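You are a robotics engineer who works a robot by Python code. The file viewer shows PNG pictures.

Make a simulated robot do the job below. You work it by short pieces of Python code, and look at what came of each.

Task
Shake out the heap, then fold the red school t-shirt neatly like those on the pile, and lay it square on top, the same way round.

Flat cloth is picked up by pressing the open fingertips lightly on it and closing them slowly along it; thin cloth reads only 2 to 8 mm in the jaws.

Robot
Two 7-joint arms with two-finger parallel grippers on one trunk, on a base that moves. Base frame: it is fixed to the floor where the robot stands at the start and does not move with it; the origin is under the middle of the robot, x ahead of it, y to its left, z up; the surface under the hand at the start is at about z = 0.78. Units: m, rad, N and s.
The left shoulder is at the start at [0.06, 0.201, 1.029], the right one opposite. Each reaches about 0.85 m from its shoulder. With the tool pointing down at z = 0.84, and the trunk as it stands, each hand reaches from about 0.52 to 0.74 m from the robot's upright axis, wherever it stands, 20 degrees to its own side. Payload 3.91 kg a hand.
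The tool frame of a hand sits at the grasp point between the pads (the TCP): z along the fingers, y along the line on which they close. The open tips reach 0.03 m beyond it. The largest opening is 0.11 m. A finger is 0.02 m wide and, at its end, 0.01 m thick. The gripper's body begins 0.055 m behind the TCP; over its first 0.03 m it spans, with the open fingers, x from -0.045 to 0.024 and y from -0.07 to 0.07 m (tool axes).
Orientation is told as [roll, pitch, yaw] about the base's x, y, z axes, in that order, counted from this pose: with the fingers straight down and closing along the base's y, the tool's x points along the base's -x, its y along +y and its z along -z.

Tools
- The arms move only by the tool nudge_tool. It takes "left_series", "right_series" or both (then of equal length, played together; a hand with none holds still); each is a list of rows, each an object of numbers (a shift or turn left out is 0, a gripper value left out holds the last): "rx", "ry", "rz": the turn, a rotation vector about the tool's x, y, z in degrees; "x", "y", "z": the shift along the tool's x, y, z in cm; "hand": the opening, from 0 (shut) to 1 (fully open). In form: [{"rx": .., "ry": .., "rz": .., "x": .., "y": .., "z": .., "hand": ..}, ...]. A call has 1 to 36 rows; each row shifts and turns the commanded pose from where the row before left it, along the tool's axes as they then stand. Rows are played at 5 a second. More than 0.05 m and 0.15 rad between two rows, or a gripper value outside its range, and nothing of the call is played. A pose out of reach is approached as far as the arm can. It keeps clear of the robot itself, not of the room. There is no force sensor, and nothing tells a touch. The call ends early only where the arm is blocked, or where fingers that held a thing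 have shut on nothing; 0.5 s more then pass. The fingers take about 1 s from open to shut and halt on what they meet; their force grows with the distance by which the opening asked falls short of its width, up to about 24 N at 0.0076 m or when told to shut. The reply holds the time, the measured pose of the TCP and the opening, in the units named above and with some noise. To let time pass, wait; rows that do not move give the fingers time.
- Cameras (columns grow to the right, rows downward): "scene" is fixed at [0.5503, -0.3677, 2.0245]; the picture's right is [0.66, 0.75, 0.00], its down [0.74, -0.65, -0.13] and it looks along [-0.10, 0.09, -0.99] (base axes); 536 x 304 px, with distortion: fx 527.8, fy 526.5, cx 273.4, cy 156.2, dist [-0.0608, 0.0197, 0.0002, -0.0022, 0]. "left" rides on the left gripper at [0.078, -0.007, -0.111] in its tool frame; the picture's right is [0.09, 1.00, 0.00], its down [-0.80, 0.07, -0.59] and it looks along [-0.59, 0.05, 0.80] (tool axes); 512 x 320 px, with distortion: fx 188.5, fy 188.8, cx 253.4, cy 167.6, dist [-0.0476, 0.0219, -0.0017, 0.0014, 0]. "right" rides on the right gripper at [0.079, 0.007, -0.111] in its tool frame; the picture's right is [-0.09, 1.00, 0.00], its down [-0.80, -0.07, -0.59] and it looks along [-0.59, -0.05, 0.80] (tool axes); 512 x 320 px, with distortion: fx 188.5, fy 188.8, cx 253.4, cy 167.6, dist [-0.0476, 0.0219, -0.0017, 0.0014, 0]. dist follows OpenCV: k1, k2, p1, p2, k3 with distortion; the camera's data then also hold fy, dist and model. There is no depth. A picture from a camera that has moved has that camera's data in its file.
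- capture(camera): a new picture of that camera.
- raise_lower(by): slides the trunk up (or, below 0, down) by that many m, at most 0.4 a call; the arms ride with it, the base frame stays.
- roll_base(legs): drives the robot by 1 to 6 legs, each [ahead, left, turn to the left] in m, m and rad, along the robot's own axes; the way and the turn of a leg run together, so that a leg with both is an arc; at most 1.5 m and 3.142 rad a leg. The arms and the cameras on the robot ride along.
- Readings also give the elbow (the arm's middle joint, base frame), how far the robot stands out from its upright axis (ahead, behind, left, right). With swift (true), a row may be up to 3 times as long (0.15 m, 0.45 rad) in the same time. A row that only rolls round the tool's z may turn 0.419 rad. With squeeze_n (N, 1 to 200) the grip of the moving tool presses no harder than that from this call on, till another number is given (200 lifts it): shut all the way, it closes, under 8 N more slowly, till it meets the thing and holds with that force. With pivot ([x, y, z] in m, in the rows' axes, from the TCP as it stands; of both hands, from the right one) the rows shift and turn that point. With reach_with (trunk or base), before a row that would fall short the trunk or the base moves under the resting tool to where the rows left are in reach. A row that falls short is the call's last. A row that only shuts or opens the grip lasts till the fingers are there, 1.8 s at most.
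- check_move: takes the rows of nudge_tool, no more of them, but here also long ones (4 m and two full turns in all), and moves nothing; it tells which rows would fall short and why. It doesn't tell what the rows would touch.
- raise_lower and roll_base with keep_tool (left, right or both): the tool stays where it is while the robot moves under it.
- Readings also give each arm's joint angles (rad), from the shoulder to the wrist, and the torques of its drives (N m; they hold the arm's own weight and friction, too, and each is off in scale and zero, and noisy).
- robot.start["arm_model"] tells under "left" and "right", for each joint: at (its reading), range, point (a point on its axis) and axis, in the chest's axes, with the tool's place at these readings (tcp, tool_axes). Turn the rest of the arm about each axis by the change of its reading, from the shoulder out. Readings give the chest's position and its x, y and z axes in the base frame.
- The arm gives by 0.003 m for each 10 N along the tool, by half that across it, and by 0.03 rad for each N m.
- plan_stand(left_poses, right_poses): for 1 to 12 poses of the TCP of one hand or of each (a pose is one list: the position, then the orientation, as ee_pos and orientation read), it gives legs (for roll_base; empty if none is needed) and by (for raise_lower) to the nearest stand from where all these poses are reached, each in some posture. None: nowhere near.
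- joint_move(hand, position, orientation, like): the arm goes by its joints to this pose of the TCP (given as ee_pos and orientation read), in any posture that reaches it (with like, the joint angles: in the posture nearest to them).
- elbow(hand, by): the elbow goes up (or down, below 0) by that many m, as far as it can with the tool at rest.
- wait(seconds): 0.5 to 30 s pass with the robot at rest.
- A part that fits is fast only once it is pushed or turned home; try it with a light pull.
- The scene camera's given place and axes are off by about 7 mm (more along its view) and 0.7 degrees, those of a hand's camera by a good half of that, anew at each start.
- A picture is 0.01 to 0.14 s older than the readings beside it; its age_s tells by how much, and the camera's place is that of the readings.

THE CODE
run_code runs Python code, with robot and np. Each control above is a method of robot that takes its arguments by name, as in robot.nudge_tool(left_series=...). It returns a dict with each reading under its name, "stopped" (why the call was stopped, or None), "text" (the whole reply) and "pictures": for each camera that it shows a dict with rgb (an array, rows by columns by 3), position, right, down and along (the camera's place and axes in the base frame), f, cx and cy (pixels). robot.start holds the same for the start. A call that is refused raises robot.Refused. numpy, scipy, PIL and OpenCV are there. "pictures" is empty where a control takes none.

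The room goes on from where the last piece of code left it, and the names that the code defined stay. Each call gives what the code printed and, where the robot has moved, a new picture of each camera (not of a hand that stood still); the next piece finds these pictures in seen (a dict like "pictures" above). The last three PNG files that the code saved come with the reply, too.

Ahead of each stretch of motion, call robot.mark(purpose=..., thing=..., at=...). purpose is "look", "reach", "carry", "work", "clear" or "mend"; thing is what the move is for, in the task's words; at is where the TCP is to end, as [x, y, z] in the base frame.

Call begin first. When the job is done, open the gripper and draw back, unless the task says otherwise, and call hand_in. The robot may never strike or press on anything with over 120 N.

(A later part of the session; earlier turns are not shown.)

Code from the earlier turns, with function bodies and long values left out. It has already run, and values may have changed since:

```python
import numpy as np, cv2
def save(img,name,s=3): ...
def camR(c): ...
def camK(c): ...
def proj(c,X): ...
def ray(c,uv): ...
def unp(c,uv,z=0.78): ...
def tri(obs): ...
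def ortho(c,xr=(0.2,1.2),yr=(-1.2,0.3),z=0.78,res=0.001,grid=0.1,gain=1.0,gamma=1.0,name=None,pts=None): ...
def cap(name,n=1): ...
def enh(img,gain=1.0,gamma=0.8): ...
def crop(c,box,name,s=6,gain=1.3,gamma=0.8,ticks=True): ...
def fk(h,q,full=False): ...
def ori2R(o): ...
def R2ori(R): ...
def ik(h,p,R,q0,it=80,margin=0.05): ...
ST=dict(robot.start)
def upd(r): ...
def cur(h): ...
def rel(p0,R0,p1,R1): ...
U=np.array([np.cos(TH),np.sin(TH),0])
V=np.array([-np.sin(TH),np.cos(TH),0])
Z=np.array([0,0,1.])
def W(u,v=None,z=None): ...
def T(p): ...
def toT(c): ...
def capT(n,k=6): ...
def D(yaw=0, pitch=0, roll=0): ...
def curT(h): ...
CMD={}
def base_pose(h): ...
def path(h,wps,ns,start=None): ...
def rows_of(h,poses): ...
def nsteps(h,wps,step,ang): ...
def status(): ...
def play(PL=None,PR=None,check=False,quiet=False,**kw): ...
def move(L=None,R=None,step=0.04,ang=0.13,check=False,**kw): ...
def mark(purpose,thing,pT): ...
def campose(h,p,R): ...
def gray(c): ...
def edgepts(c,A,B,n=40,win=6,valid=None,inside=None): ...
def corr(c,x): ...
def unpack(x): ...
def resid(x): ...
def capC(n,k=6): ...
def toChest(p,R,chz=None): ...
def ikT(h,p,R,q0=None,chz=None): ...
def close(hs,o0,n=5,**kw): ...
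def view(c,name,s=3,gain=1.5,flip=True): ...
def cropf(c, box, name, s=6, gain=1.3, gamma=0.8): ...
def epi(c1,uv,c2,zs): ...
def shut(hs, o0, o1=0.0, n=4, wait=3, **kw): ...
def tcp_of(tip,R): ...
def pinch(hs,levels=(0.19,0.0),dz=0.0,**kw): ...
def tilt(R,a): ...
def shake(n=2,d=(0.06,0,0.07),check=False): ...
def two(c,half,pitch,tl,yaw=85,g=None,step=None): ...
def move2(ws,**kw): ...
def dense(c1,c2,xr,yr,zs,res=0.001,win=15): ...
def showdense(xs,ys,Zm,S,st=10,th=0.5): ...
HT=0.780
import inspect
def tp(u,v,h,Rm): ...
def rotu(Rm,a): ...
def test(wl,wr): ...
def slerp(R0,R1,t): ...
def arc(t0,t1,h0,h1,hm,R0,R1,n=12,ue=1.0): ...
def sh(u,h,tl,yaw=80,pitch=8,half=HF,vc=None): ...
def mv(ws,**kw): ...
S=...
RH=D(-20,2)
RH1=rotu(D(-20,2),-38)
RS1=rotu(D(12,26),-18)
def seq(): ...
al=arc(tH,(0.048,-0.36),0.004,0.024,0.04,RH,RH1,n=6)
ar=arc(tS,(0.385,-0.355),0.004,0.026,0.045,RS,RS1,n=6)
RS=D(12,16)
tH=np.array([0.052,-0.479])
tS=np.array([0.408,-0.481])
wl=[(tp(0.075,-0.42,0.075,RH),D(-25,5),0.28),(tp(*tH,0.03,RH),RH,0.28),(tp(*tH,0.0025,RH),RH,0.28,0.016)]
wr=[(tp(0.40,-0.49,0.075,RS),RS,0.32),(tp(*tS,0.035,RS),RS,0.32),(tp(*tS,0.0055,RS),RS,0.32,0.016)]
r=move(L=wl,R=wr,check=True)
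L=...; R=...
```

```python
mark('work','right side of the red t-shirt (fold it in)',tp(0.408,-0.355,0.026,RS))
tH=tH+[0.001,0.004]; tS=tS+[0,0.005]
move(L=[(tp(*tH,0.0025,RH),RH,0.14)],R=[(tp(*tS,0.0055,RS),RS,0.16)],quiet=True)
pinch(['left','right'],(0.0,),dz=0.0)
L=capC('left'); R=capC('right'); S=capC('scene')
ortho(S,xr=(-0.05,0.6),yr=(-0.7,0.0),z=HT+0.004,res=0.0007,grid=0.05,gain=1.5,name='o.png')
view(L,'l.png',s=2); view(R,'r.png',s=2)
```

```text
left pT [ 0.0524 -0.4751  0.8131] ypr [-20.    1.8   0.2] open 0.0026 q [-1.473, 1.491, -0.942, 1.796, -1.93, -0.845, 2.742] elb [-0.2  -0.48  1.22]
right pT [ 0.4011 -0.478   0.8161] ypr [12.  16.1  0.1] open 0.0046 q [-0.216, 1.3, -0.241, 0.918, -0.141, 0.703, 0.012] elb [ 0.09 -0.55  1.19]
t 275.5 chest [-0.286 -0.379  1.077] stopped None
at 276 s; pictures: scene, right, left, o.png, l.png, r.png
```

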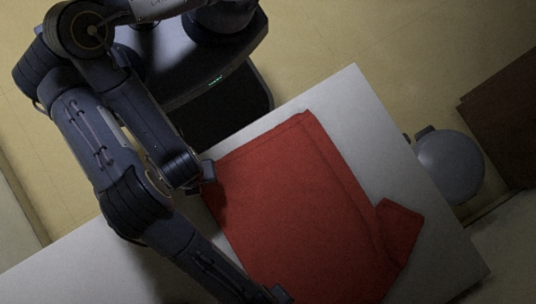

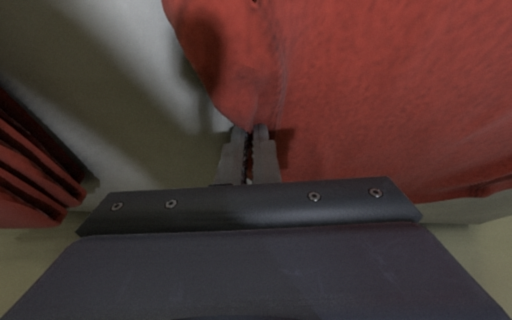

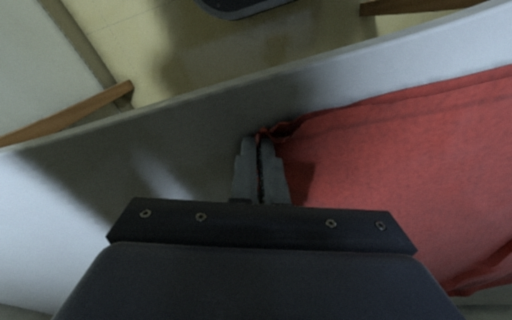

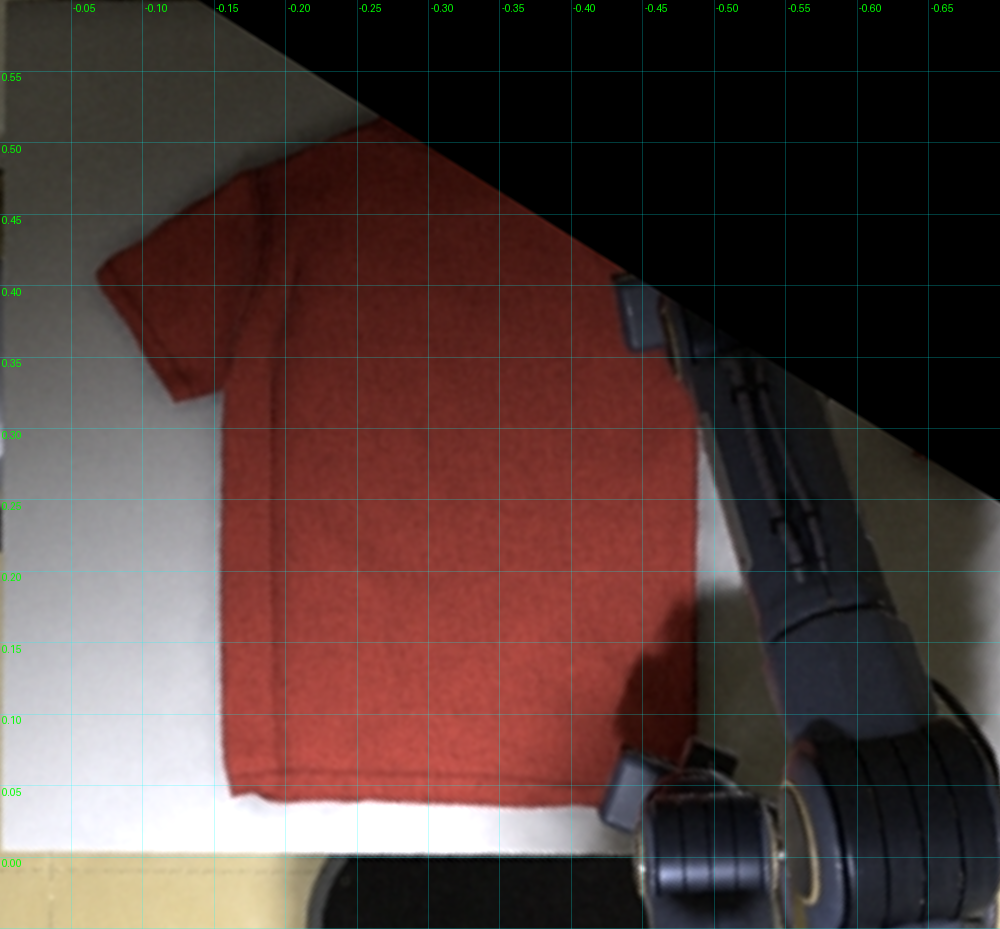

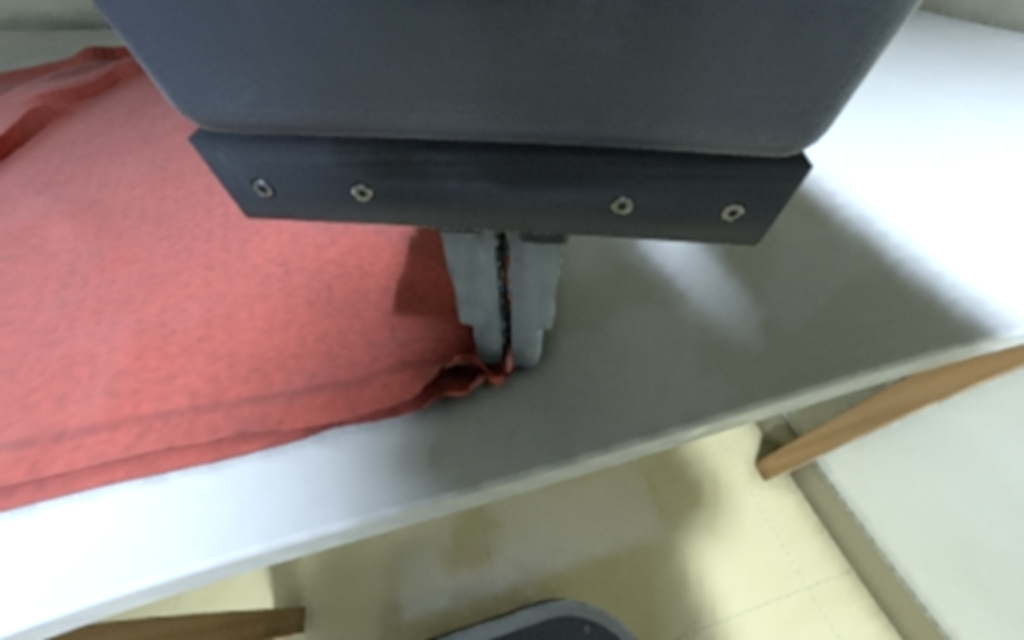

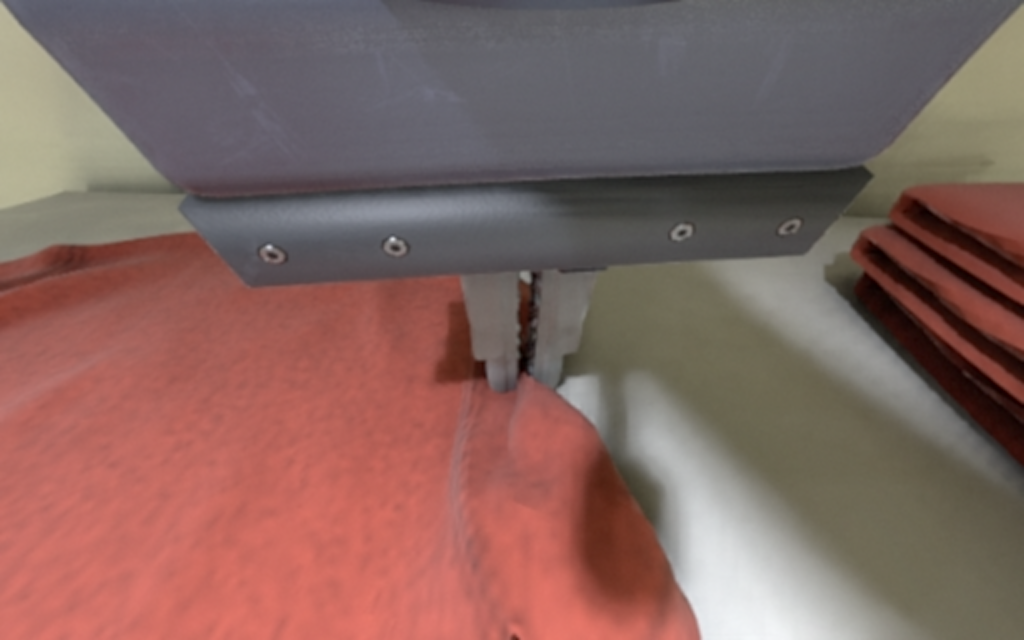

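```python
RH1=rotu(D(-20,2),-40); RS1=rotu(D(14,26),-22)
wl=arc(tH,(0.049,-0.369),0.003,0.022,0.038,RH,RH1,n=10,ue=2.5)
wr=arc(tS,(0.411,-0.364),0.006,0.026,0.040,RS,RS1,n=10,ue=2.5)
r=move(L=wl,R=wr,check=True); print(r['text'][:400])
if 'every row' in r['text']:
    move(L=wl,R=wr)
    L=capC('left'); R=capC('right'); S=capC('scene')
    ortho(S,xr=(-0.05,0.6),yr=(-0.7,0.0),z=HT+0.008,res=0.0007,grid=0.05,gain=1.5,name='o.png')
    view(L,'l.png',s=2); view(R,'r.png',s=2)
```

```text
10 rows: every row is in reach
every row is in reach
left pT [ 0.0486 -0.3488  0.8248] ypr [-14.2  14.1 -38.8] open 0.0023 q [-0.759, 1.215, -0.834, 2.234, -1.306, -1.134, 1.34] elb [ 0.   -0.34  1.26]
right pT [ 0.399  -0.3565  0.8322] ypr [ 23.   19.  -22.9] open 0.0043 q [-0.592, 1.52, -0.511, 0.742, -0.314, 0.824, 0.374] elb [ 0.05 -0.41  1.16]
t 278.0 chest [-0.285 -0.377  1.078] stopped None
at 278 s; pictures: scene, right, left, o.png, l.png, r.png
```

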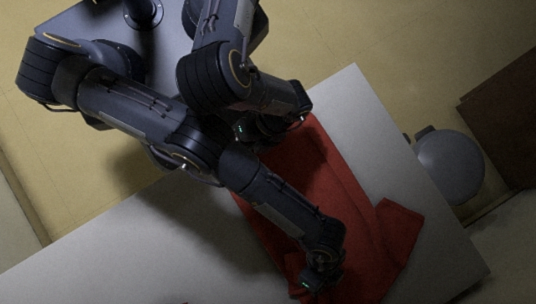

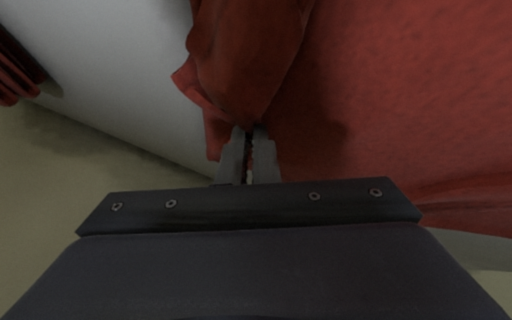

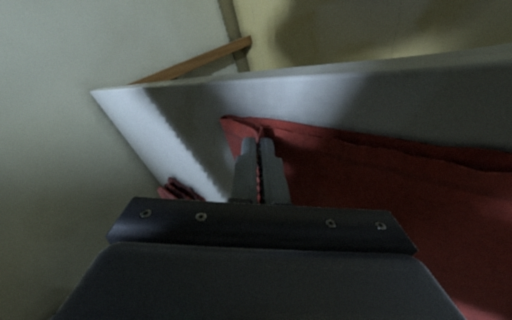

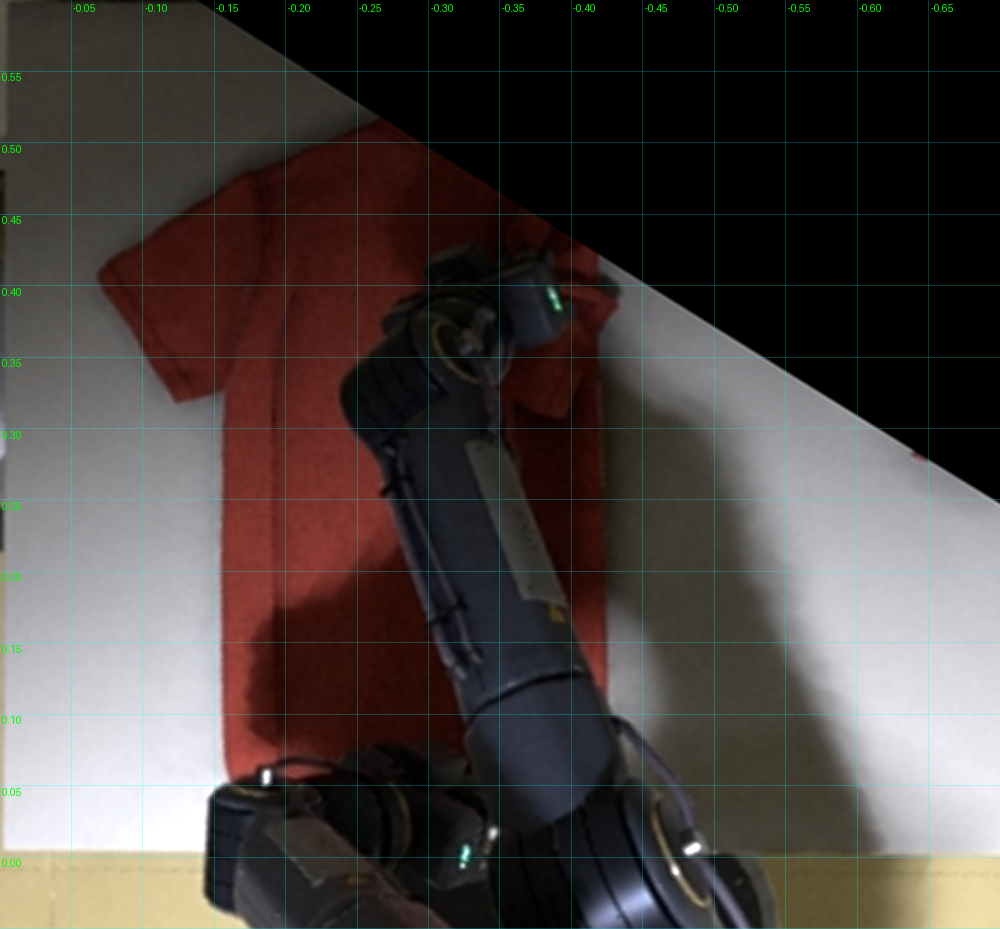

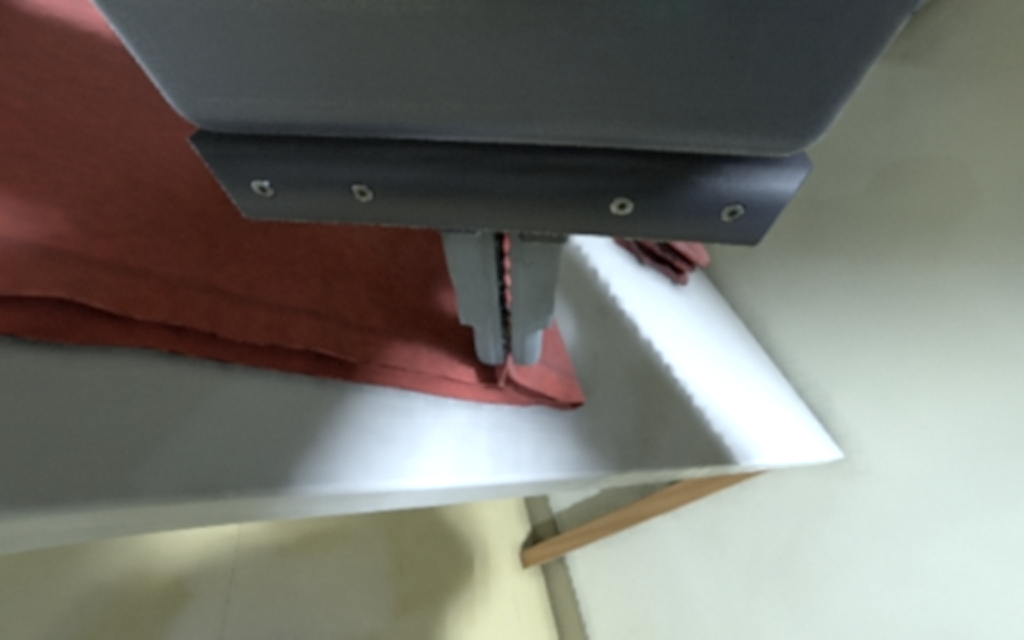

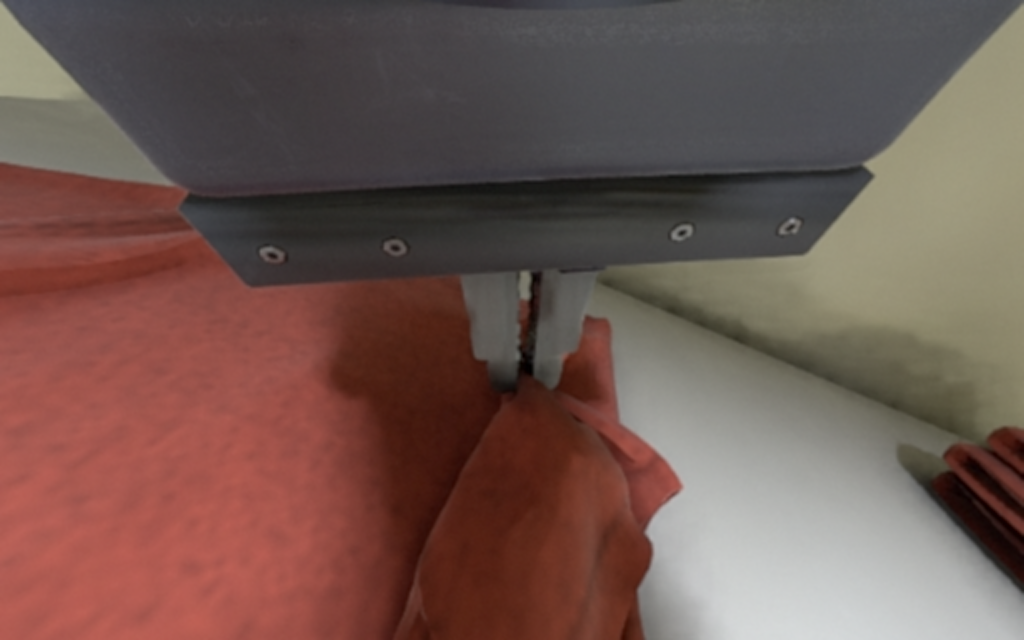

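```python
def px(x,y): return np.array([511.5-x/2, 319.5-y/2])   # from the flipped 2x view
print('hem fold corner',np.round(unp(L,px(584,403),HT+0.005),3), np.round(unp(L,px(556,328),HT+0.006),3))
print('far corner',np.round(unp(R,px(608,320),HT+0.008),3), np.round(unp(R,px(618,415),HT+0.008),3),np.round(unp(R,px(640,600),HT+0.008),3))
print('tip',np.round(unp(R,px(682,487),HT+0.015),3))
ortho(S,xr=(0.05,0.47),yr=(-0.50,-0.28),z=HT+0.008,res=0.0005,grid=0.02,gain=2.0,name='o.png')
```

```text
hem fold corner [[ 0.037 -0.432  0.785]] [[ 0.087 -0.432  0.786]]
far corner [[ 0.519 -0.415  0.788]] [[ 0.429 -0.415  0.788]] [[ 0.352 -0.417  0.788]]
tip [[ 0.394 -0.437  0.795]]
at 278 s; pictures: o.png
```

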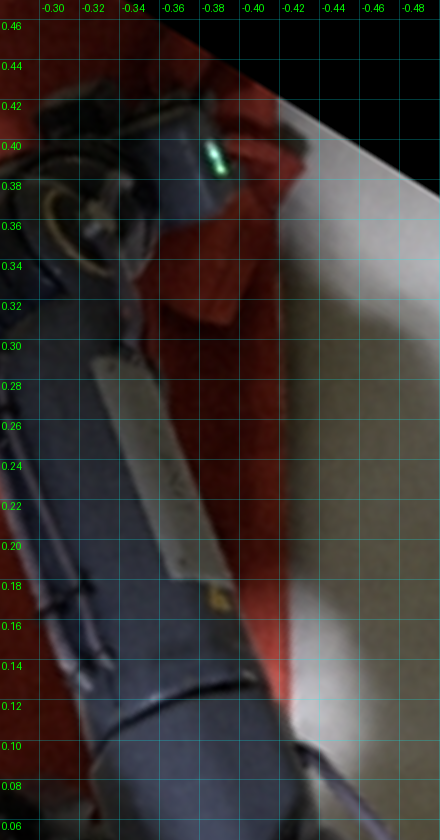

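```python
a=tp(0.050,-0.346,0.018,RH1); b=tp(0.411,-0.356,0.024,RS1)
r=move(L=[(a,RH1)],R=[(b,RS1)],step=0.012,check=True); print(r['text'][:200])
move(L=[(a,RH1)],R=[(b,RS1)],step=0.012)
L=capC('left'); R=capC('right'); S=capC('scene')
ortho(S,xr=(0.0,0.50),yr=(-0.50,-0.12),z=HT+0.008,res=0.0005,grid=0.02,gain=2.0,name='o.png')
view(L,'l.png',s=2); view(R,'r.png',s=2)
```

```text
2 rows: every row is in reach
every row is in reach
left pT [ 0.0492 -0.3255  0.8205] ypr [-14.2  14.1 -38.7] open 0.0023 q [-0.691, 1.218, -0.862, 2.234, -1.349, -1.161, 1.292] elb [ 0.02 -0.33  1.26]
right pT [ 0.3984 -0.349   0.8297] ypr [ 22.9  19.  -22.8] open 0.0043 q [-0.595, 1.539, -0.51, 0.714, -0.311, 0.84, 0.38] elb [ 0.05 -0.41  1.15]
t 279.0 chest [-0.285 -0.377  1.078] stopped None
at 279 s; pictures: scene, right, left, o.png, l.png, r.png
```

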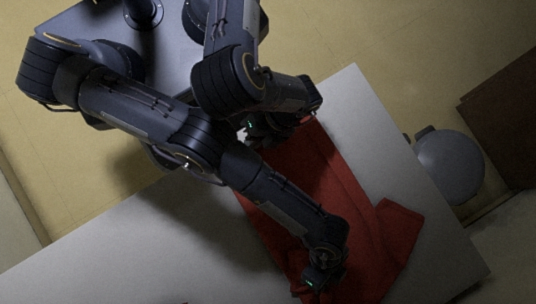

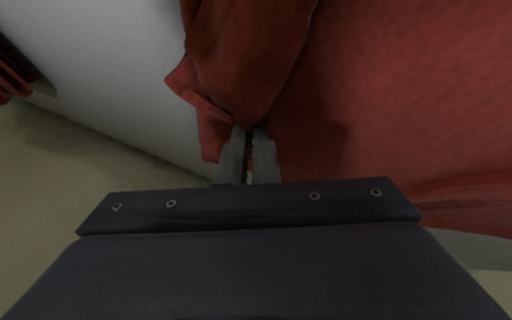

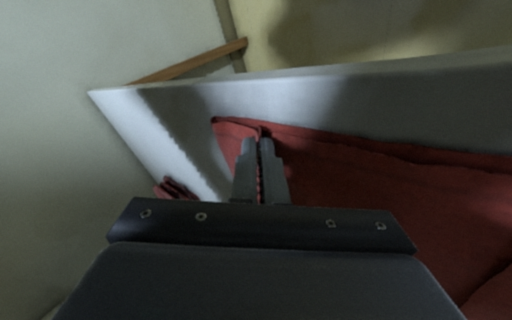

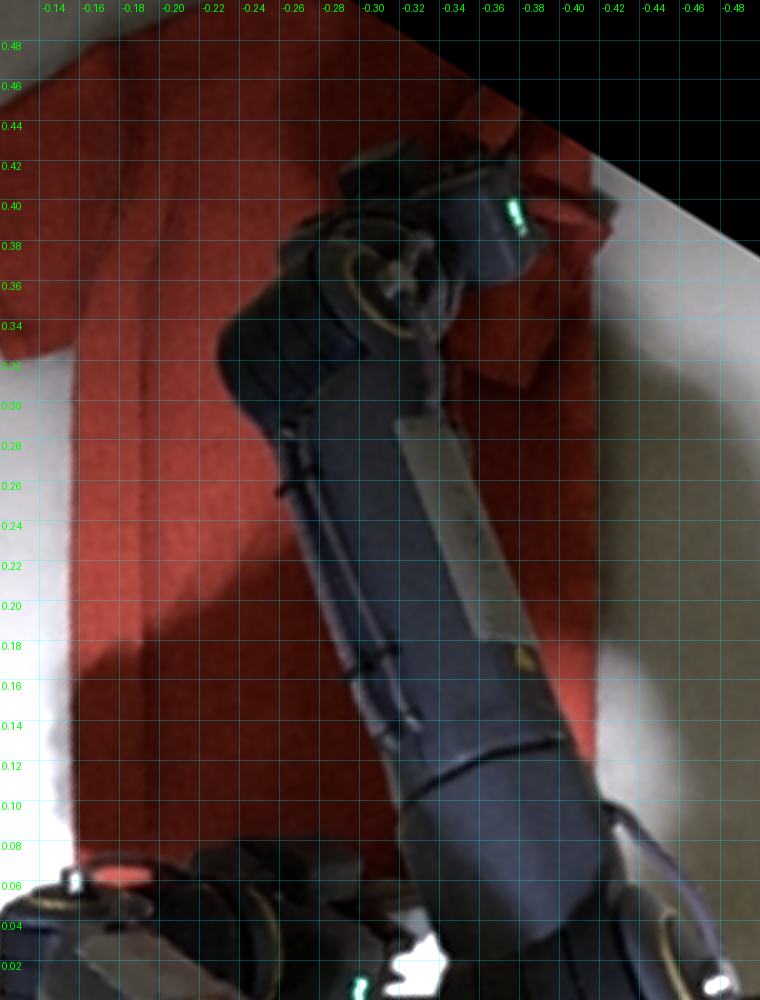

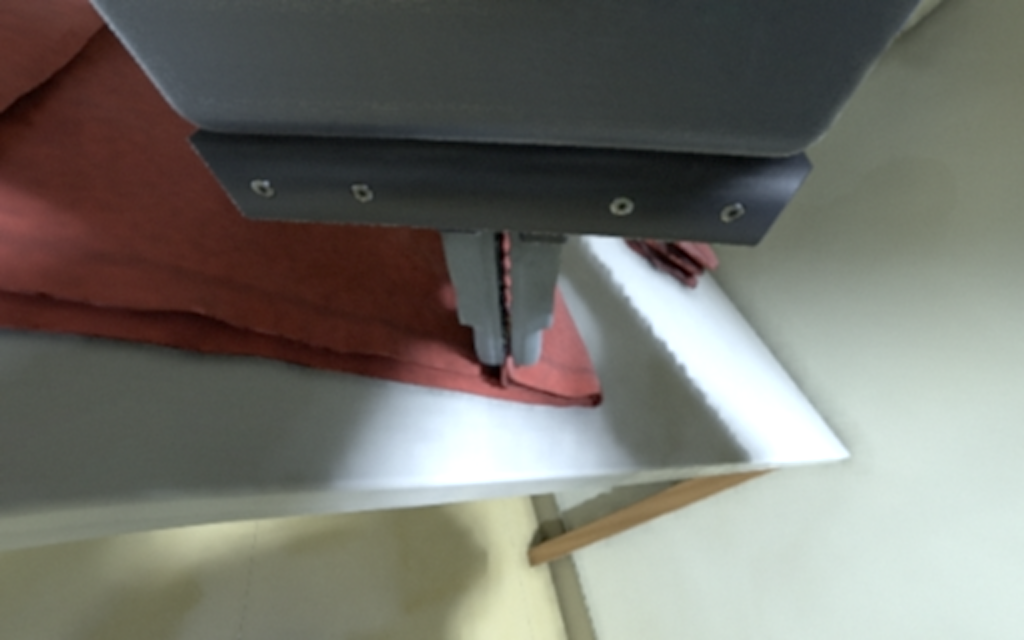

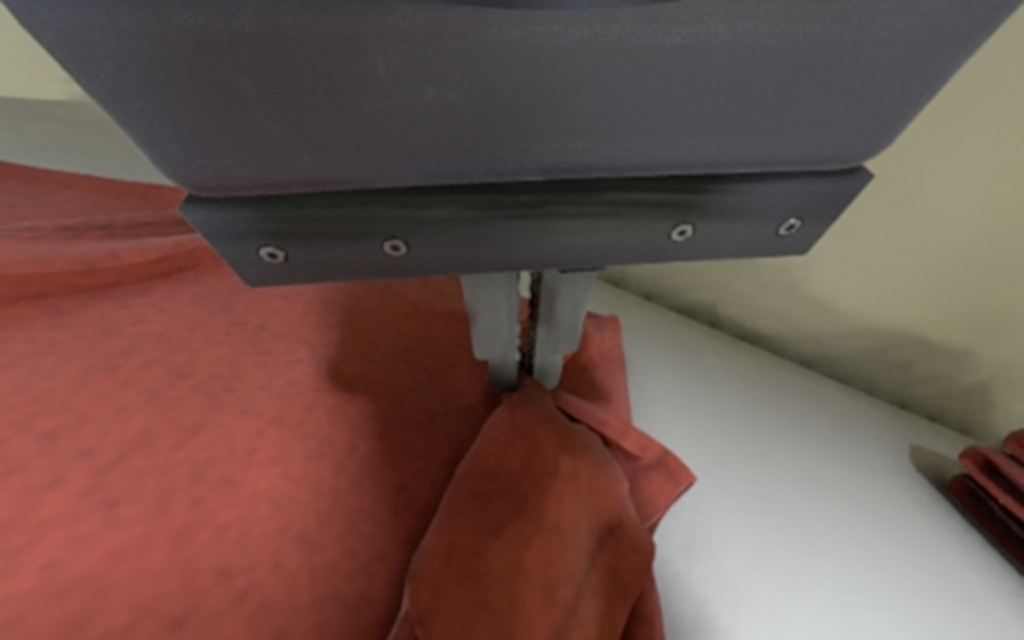

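```python
mark('clear','right side of the red t-shirt',np.array([0.39,-0.42,0.89]))
move(L=[(a+[0,0.005,0.002],RH1,0.2)],R=[(b+[0,0.004,0.003],RS1,0.22)],quiet=True)
RT=D(10,16)
wl=[(a+[0,0.025,0.022],RH1,0.28),(np.array([0.27,-0.11,0.92]),D(-35,6),0.3)]
wr=[(b+[0,0.015,0.035],RS1,0.3),(tp(0.40,-0.415,0.085,RT),RT,0.3)]
r=move(L=wl,R=wr,step=0.035,check=True); print(r['text'][:400])
if 'every row' in r['text']:
    move(L=wl,R=wr,step=0.035)
    L=capC('left'); R=capC('right'); S=capC('scene')
    ortho(S,xr=(-0.05,0.6),yr=(-0.7,0.0),z=HT+0.008,res=0.0007,grid=0.05,gain=1.5,name='o.png')
    view(L,'l.png',s=2); view(R,'r.png',s=2)
```

```text
62 rows: left hand would fall short: row 7, 8, 9, 10, 11, 12, 13, 14, 15, 16, 17, 18, 19, 20, 21, 22, 23, 24, 25, 26, 27, 28, 29, 30, 31, 32, 33, 34, 35, 36 (row 7: joint 2 at its end (1 is at the shoulder); short by 0.004 m and 0.0 rad; no clear posture reaches the last pose from here; with reach_with the robot looks for a place from which the rows are in reach)
right hand would fall short: row 4, 5, 6, 7, 8, 9, 10, 11, 12, 13, 14, 15, 16, 17, 18, 19, 20, 21, 22, 23, 24, 25, 26, 27, 28, 29, 30, 31, 32, 33, 34, 35, 36 (row 4: joint 4 at its end (1 is at the shoulder); short by 0.055 m and 0.087 rad; no clear posture reaches the last pose from here; with reach_with the robot looks for a place from which the rows are in reach)
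left hand would fall short: row 7, 8, 9, 10, 11, 12, 13, 14, 15, 16, 17, 18, 19, 20, 21, 22, 23, 24, 25, 26, 27, 28, 29, 30, 31, 32, 33, 34, 35, 36 (row 7: joint 2 at its end (1 is at the shoulder); short by 0.004 m and 0.0 rad; no clear posture reaches the last pose from here; with reach_with the robot looks for a place from which the rows are in reach)
right hand would fall short: row 4, 5, 6, 7
at 280 s; pictures: scene, right, left
```

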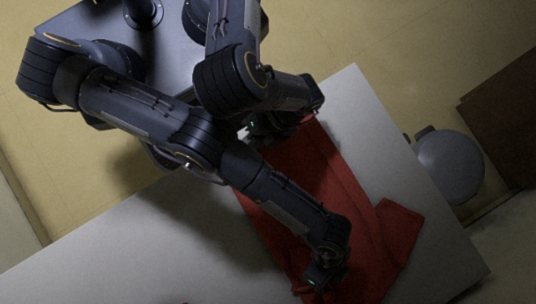

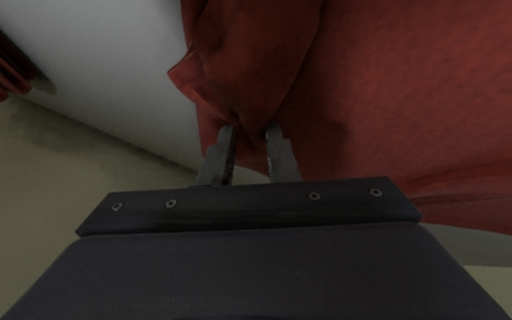

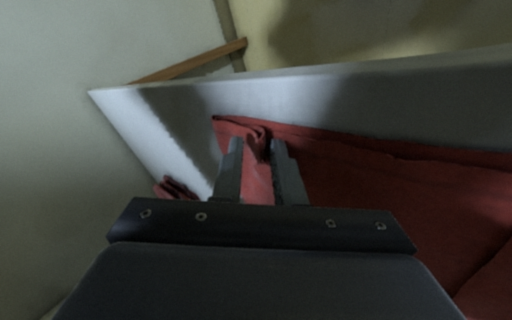

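```python
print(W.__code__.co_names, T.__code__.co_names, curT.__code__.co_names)
import types
users=[n for n,f in list(globals().items()) if isinstance(f,types.FunctionType) and 'RT' in f.__code__.co_names]
print(users)
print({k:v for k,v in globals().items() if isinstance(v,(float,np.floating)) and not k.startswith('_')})
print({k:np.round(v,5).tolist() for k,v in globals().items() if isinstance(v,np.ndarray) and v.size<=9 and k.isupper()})
print(ST.keys())
```

```text
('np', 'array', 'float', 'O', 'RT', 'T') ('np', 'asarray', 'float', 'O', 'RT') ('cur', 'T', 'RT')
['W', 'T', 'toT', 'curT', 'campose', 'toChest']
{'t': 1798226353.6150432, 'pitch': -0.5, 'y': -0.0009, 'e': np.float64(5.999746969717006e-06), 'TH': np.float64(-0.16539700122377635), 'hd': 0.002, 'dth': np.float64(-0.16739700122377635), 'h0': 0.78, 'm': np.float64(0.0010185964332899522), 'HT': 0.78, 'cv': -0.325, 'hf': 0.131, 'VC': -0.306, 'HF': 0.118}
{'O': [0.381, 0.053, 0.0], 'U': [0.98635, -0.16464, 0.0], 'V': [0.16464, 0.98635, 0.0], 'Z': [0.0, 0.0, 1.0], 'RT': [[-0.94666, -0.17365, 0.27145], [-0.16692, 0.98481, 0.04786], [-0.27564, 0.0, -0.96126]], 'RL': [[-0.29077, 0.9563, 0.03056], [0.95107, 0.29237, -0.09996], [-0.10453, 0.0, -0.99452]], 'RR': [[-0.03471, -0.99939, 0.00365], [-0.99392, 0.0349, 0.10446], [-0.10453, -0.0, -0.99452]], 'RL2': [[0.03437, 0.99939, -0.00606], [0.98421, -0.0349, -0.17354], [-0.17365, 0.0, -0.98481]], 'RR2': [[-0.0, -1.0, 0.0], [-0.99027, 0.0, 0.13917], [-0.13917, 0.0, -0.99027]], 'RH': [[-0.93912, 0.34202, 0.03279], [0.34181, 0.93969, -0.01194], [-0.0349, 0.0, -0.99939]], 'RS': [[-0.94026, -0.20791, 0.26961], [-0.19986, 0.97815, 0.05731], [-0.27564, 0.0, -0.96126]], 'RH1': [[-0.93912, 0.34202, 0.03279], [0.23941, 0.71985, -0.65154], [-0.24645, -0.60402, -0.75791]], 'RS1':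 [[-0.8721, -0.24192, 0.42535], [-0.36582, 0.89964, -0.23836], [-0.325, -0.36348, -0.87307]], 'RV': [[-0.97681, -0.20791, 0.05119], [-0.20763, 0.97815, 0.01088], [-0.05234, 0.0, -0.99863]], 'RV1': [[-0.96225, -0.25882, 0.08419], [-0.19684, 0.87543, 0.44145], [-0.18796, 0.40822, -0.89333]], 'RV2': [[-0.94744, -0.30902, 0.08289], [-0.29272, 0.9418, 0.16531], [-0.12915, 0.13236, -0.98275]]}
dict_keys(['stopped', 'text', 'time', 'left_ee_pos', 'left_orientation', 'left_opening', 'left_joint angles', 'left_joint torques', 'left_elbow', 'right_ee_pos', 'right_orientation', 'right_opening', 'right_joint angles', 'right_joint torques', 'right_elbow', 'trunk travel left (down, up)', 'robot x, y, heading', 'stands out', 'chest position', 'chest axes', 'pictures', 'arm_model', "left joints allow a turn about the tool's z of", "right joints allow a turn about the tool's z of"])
at 280 s; pictures: none, as the robot has not moved
```

```python
RT=np.column_stack([U,V,Z])
status()
ok=np.linalg.norm(curT('left')[0]-(a+[0,0.005,0.002]))<0.004 and np.linalg.norm(base_pose('right')[0]-(b+[0,0.004,0.003]))<0.004
print(ok, a, b)
R_tip=D(10,16)
wl=[(a+[0,0.025,0.022],RH1,0.28),(np.array([0.27,-0.11,0.92]),D(-35,6),0.3)]
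wr=[(b+[0,0.015,0.035],RS1,0.3),(tp(0.40,-0.415,0.085,R_tip),R_tip,0.3)]
r=move(L=wl,R=wr,step=0.035,check=True); print(r['text'][:400])
if ok and 'every row' in r['text']:
    move(L=wl,R=wr,step=0.035)
    L=capC('left'); R=capC('right'); S=capC('scene')
    ortho(S,xr=(-0.05,0.6),yr=(-0.7,0.0),z=HT+0.008,res=0.0007,grid=0.05,gain=1.5,name='o.png')
    view(L,'l.png',s=2); view(R,'r.png',s=2)
```

```text
left pT [ 0.0493 -0.3212  0.8225] ypr [-14.1  14.  -38.7] open 0.0224 q [-0.682, 1.21, -0.871, 2.236, -1.365, -1.164, 1.29] elb [ 0.02 -0.32  1.26]
right pT [ 0.3985 -0.3444  0.8328] ypr [ 22.9  18.9 -22.8] open 0.0244 q [-0.597, 1.543, -0.506, 0.695, -0.309, 0.859, 0.379] elb [ 0.05 -0.41  1.15]
t 279.7 chest [-0.285 -0.377  1.078] stopped None
True [ 0.049  -0.3265  0.8207] [ 0.3982 -0.3488  0.8302]
10 rows: every row is in reach
every row is in reach
left pT [ 0.2705 -0.1089  0.9197] ypr [-35.    5.9  -0.1] open 0.0333 q [-0.564, 1.243, -1.408, 1.456, -2.054, -1.182, 1.71] elb [ 0.04 -0.3   1.24]
right pT [ 0.3922 -0.416   0.8936] ypr [10.  16.   0.1] open 0.0333 q [-0.382, 1.215, -0.281, 0.918, -0.127, 0.84, 0.154] elb [ 0.07 -0.51  1.23]
t 282.4 chest [-0.285 -0.377  1.077] stopped None
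at 282 s; pictures: scene, right, left, o.png, l.png, r.png
```

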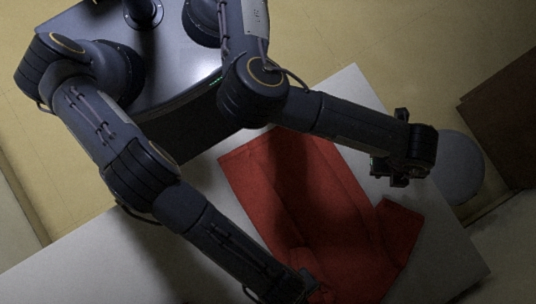

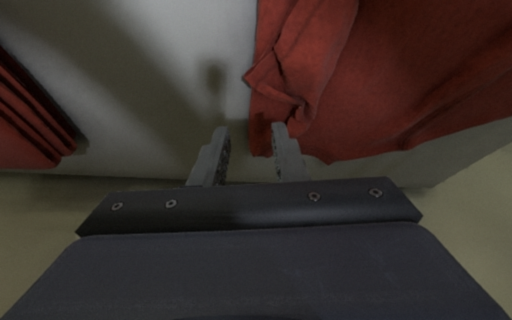

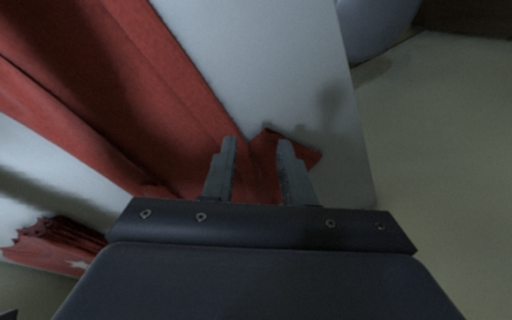

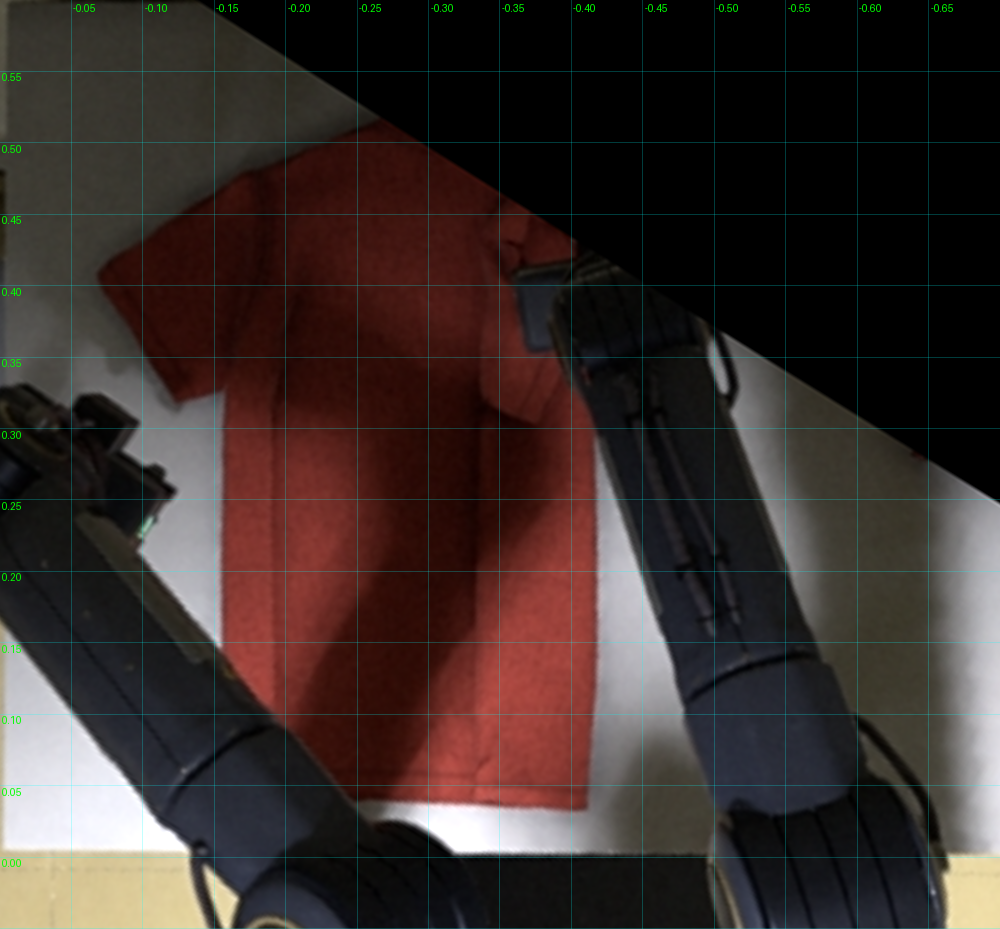

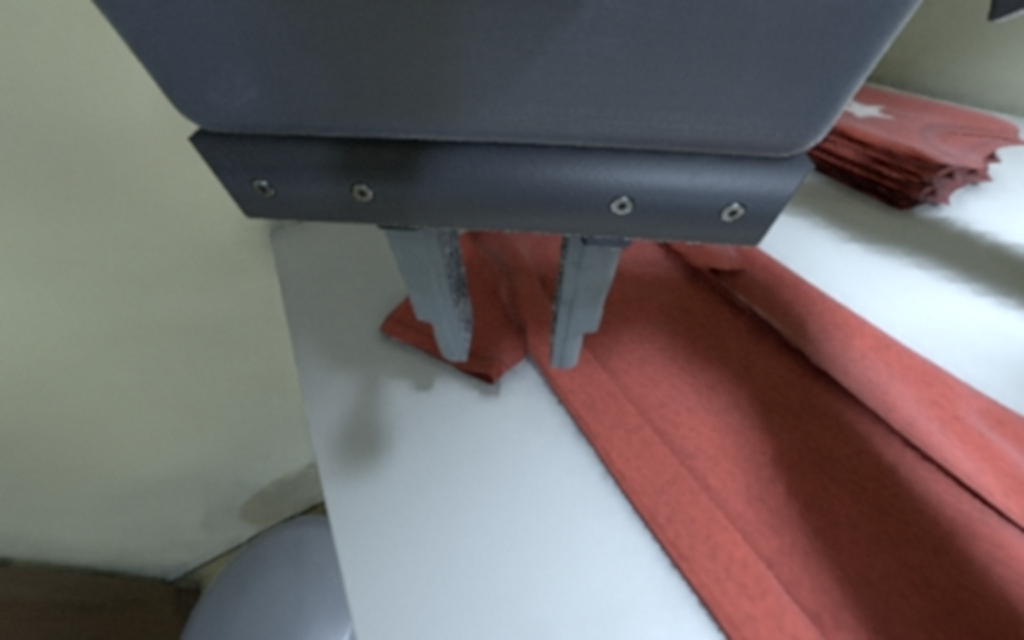

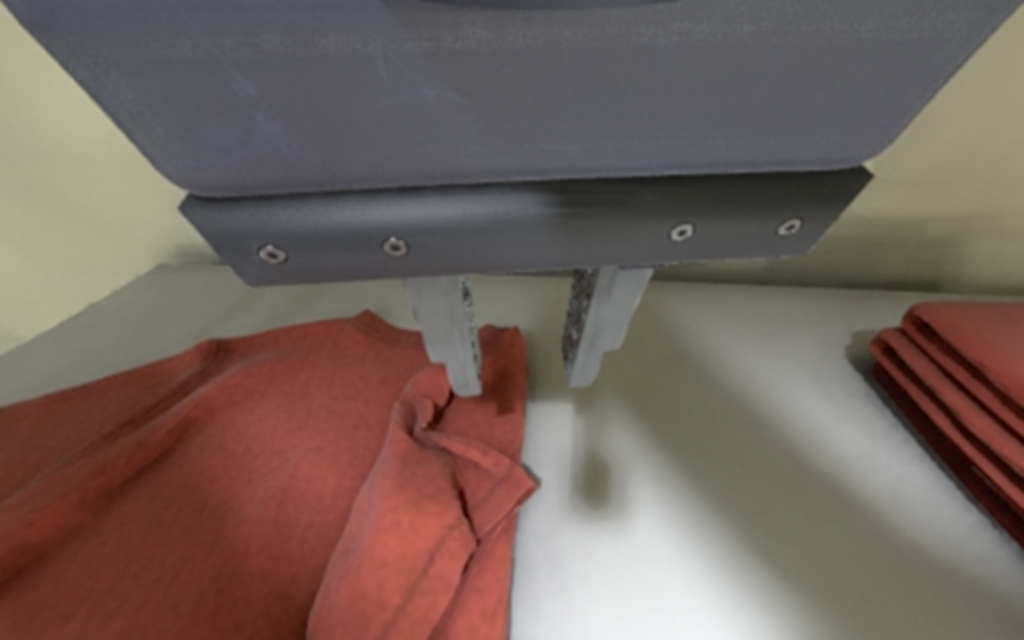

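```python
Ra=R
mark('reach','tip of the right sleeve of the red t-shirt',tp(0.388,-0.415,0.013,R_tip))
move(R=[(tp(0.392,-0.413,0.045,R_tip),R_tip,0.33)])
Rb=capC('right')
cropf(Rb,(190,30,330,170),'r.png',s=6,gain=1.6)
cropf(Ra,(200,10,340,150),'l.png',s=6,gain=1.6)
res=dense(Ra,Rb,(0.35,0.46),(-0.44,-0.32),np.arange(HT-0.002,HT+0.04,0.001),res=0.0005,win=25)
showdense(*res,st=14,th=0.5)
```

```text
left pT [ 0.2703 -0.1093  0.9195] ypr [-35.    5.9   0. ] open 0.0333 q [-0.565, 1.243, -1.408, 1.457, -2.053, -1.182, 1.71] elb [ 0.04 -0.3   1.24]
right pT [ 0.3839 -0.4145  0.8533] ypr [10.  15.9  0.1] open 0.0363 q [-0.374, 1.262, -0.284, 0.967, -0.129, 0.747, 0.168] elb [ 0.07 -0.51  1.22]
t 283.3 chest [-0.284 -0.378  1.077] stopped None
       320  327  334  341  348  355  362  369  376  383  390  397  404  411  418  425  432  439
0.460    .    .    .    .    .   17   18    .    .    .    .   12    .   37    7    .   10   10
0.453    .    .    .    .    .   19    .    .    .    .    .   15    .    .    .    .    .    .
0.446    .    .   21    .   18    .   28    .    .    .    .    .    .    .    .    .    .    .
0.439   10   12   15   19   24    .    .    .    .    .    .    .    .    .    .    .    .    .
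0.432    7   13   16   17   14    .    .    .    .    .    .    .    .    .    .    .    .    .
0.425    8   13   17   19   20    .    .    .    .    .    .    .    .    .    .    .    .    .
0.418    8   14   18   21   24   28    .    .    .    .    .    .    .    .    .    .    .    .
0.411    6   14   20   24   26   30    .    .    .    .    .    .    .    .    0   -2    .    .
0.404    6    .   20   25   28   28   25    .    9    .    .    .    .    .    5   -2   -2    4
0.397    .    .   18   21   28   29   26   16    9    .    .   30   31    .   -2   -2   -2   10
0.390    .    .   19   21   25   29   27   21   15   13    8   24   31    .   -2   -2   -2   17
0.383    .   16   20   21   25   30   31   28   20   19   17   15   20    .   -2   -2    6   23
0.376    8   15   19   21   24   31   33   32   20   21   21   20   20   27   -2    3    .   29
0.369    8   12   16   18   25   31   34   34   28   24   24   22   19   -2   -2   13    .   37
0.362    9   12   15   16   23   30   33   33   31   26   24   20   18   -2   -2   24    .    .
0.355   10   12   14   16   21   28   32   31   23   25   21   21   20    7    6   36    .    .
at 283 s; pictures: scene, right, r.png, l.png
```

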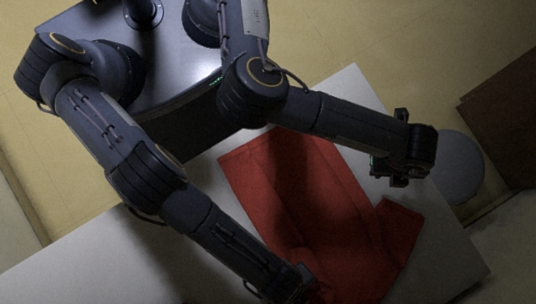

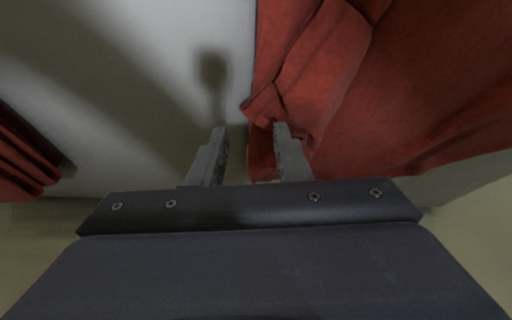

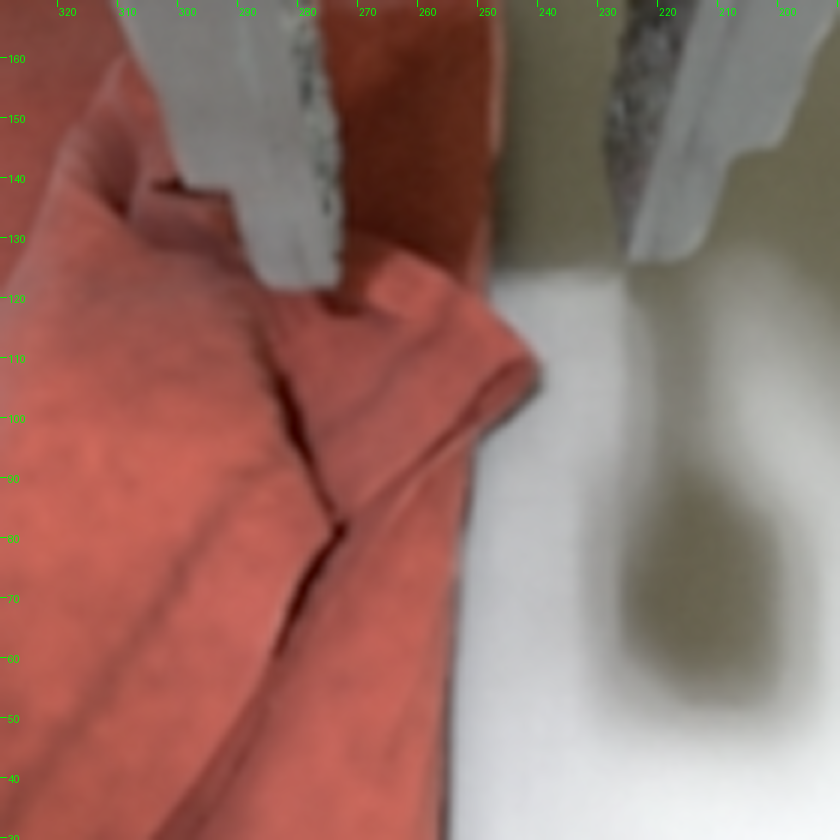

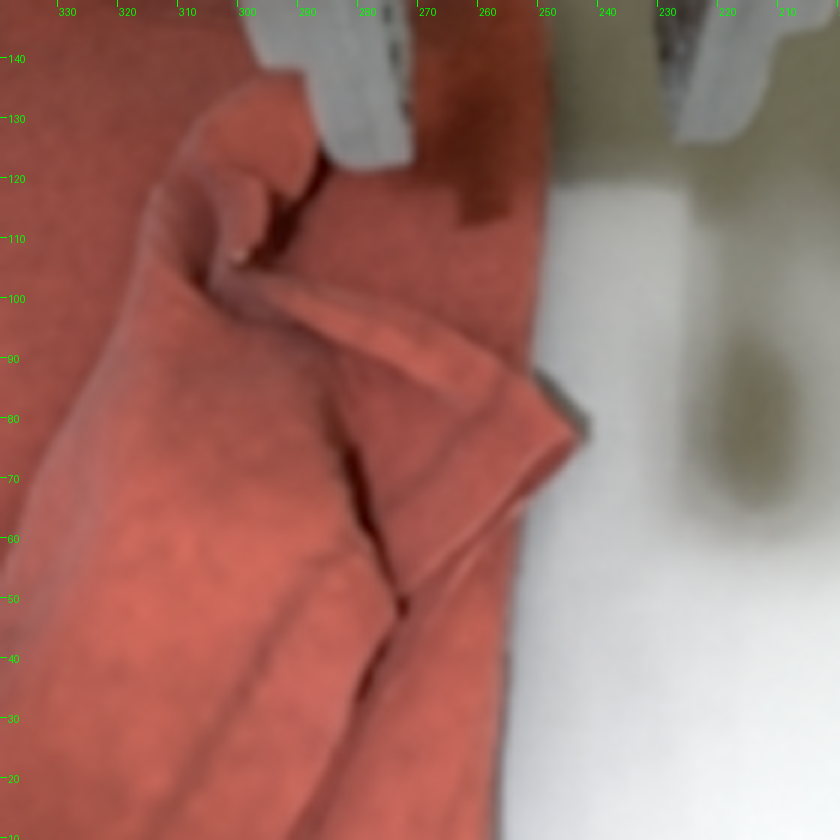

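```python
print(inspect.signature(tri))
for pa,pb in [((242.5,77),(240,107)),((272.5,48),(272.5,81)),((264,82),(262,116))]:
    try: print(tri(Ra,pa,Rb,pb))
    except Exception as e: print(tri([(Ra,pa),(Rb,pb)]))
```

```text
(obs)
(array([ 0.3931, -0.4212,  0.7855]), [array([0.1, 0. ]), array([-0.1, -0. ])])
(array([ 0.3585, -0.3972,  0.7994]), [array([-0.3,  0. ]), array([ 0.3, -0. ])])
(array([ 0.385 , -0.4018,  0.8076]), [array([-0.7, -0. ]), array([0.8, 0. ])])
at 283 s; pictures: none, as the robot has not moved
```

```python
Rq=rotu(D(5,12),12); tQ=np.array([0.386,-0.418])
move(R=[(tp(*tQ,0.03,Rq),Rq,0.36),(tp(*tQ,0.012,Rq),Rq,0.36,0.012)],quiet=True)
Rb=capC('right'); cropf(Rb,(190,50,330,170),'l.png',s=6,gain=1.6)
mark('work','right sleeve of the red t-shirt (turn it in)',tp(0.40,-0.28,0.025,R_tip))
move(R=[(tp(0.386,-0.421,0.012,Rq),Rq,0.16)],quiet=True)
pinch(['right'],(0.0,),dz=0.0)
Rb=capC('right'); cropf(Rb,(190,50,330,170),'r.png',s=6,gain=1.6)
```

```text
left pT [ 0.2703 -0.1094  0.9196] ypr [-35.    5.9   0. ] open 0.0333 q [-0.565, 1.243, -1.408, 1.456, -2.053, -1.182, 1.71] elb [ 0.04 -0.3   1.24]
right pT [ 0.3798 -0.4275  0.8202] ypr [ 2.4 12.6 12.3] open 0.0026 q [-0.209, 1.279, -0.147, 0.96, -0.019, 0.721, 0.087] elb [ 0.09 -0.55  1.19]
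t 286.4 chest [-0.284 -0.378  1.077] stopped None
at 286 s; pictures: scene, right, l.png, r.png
```

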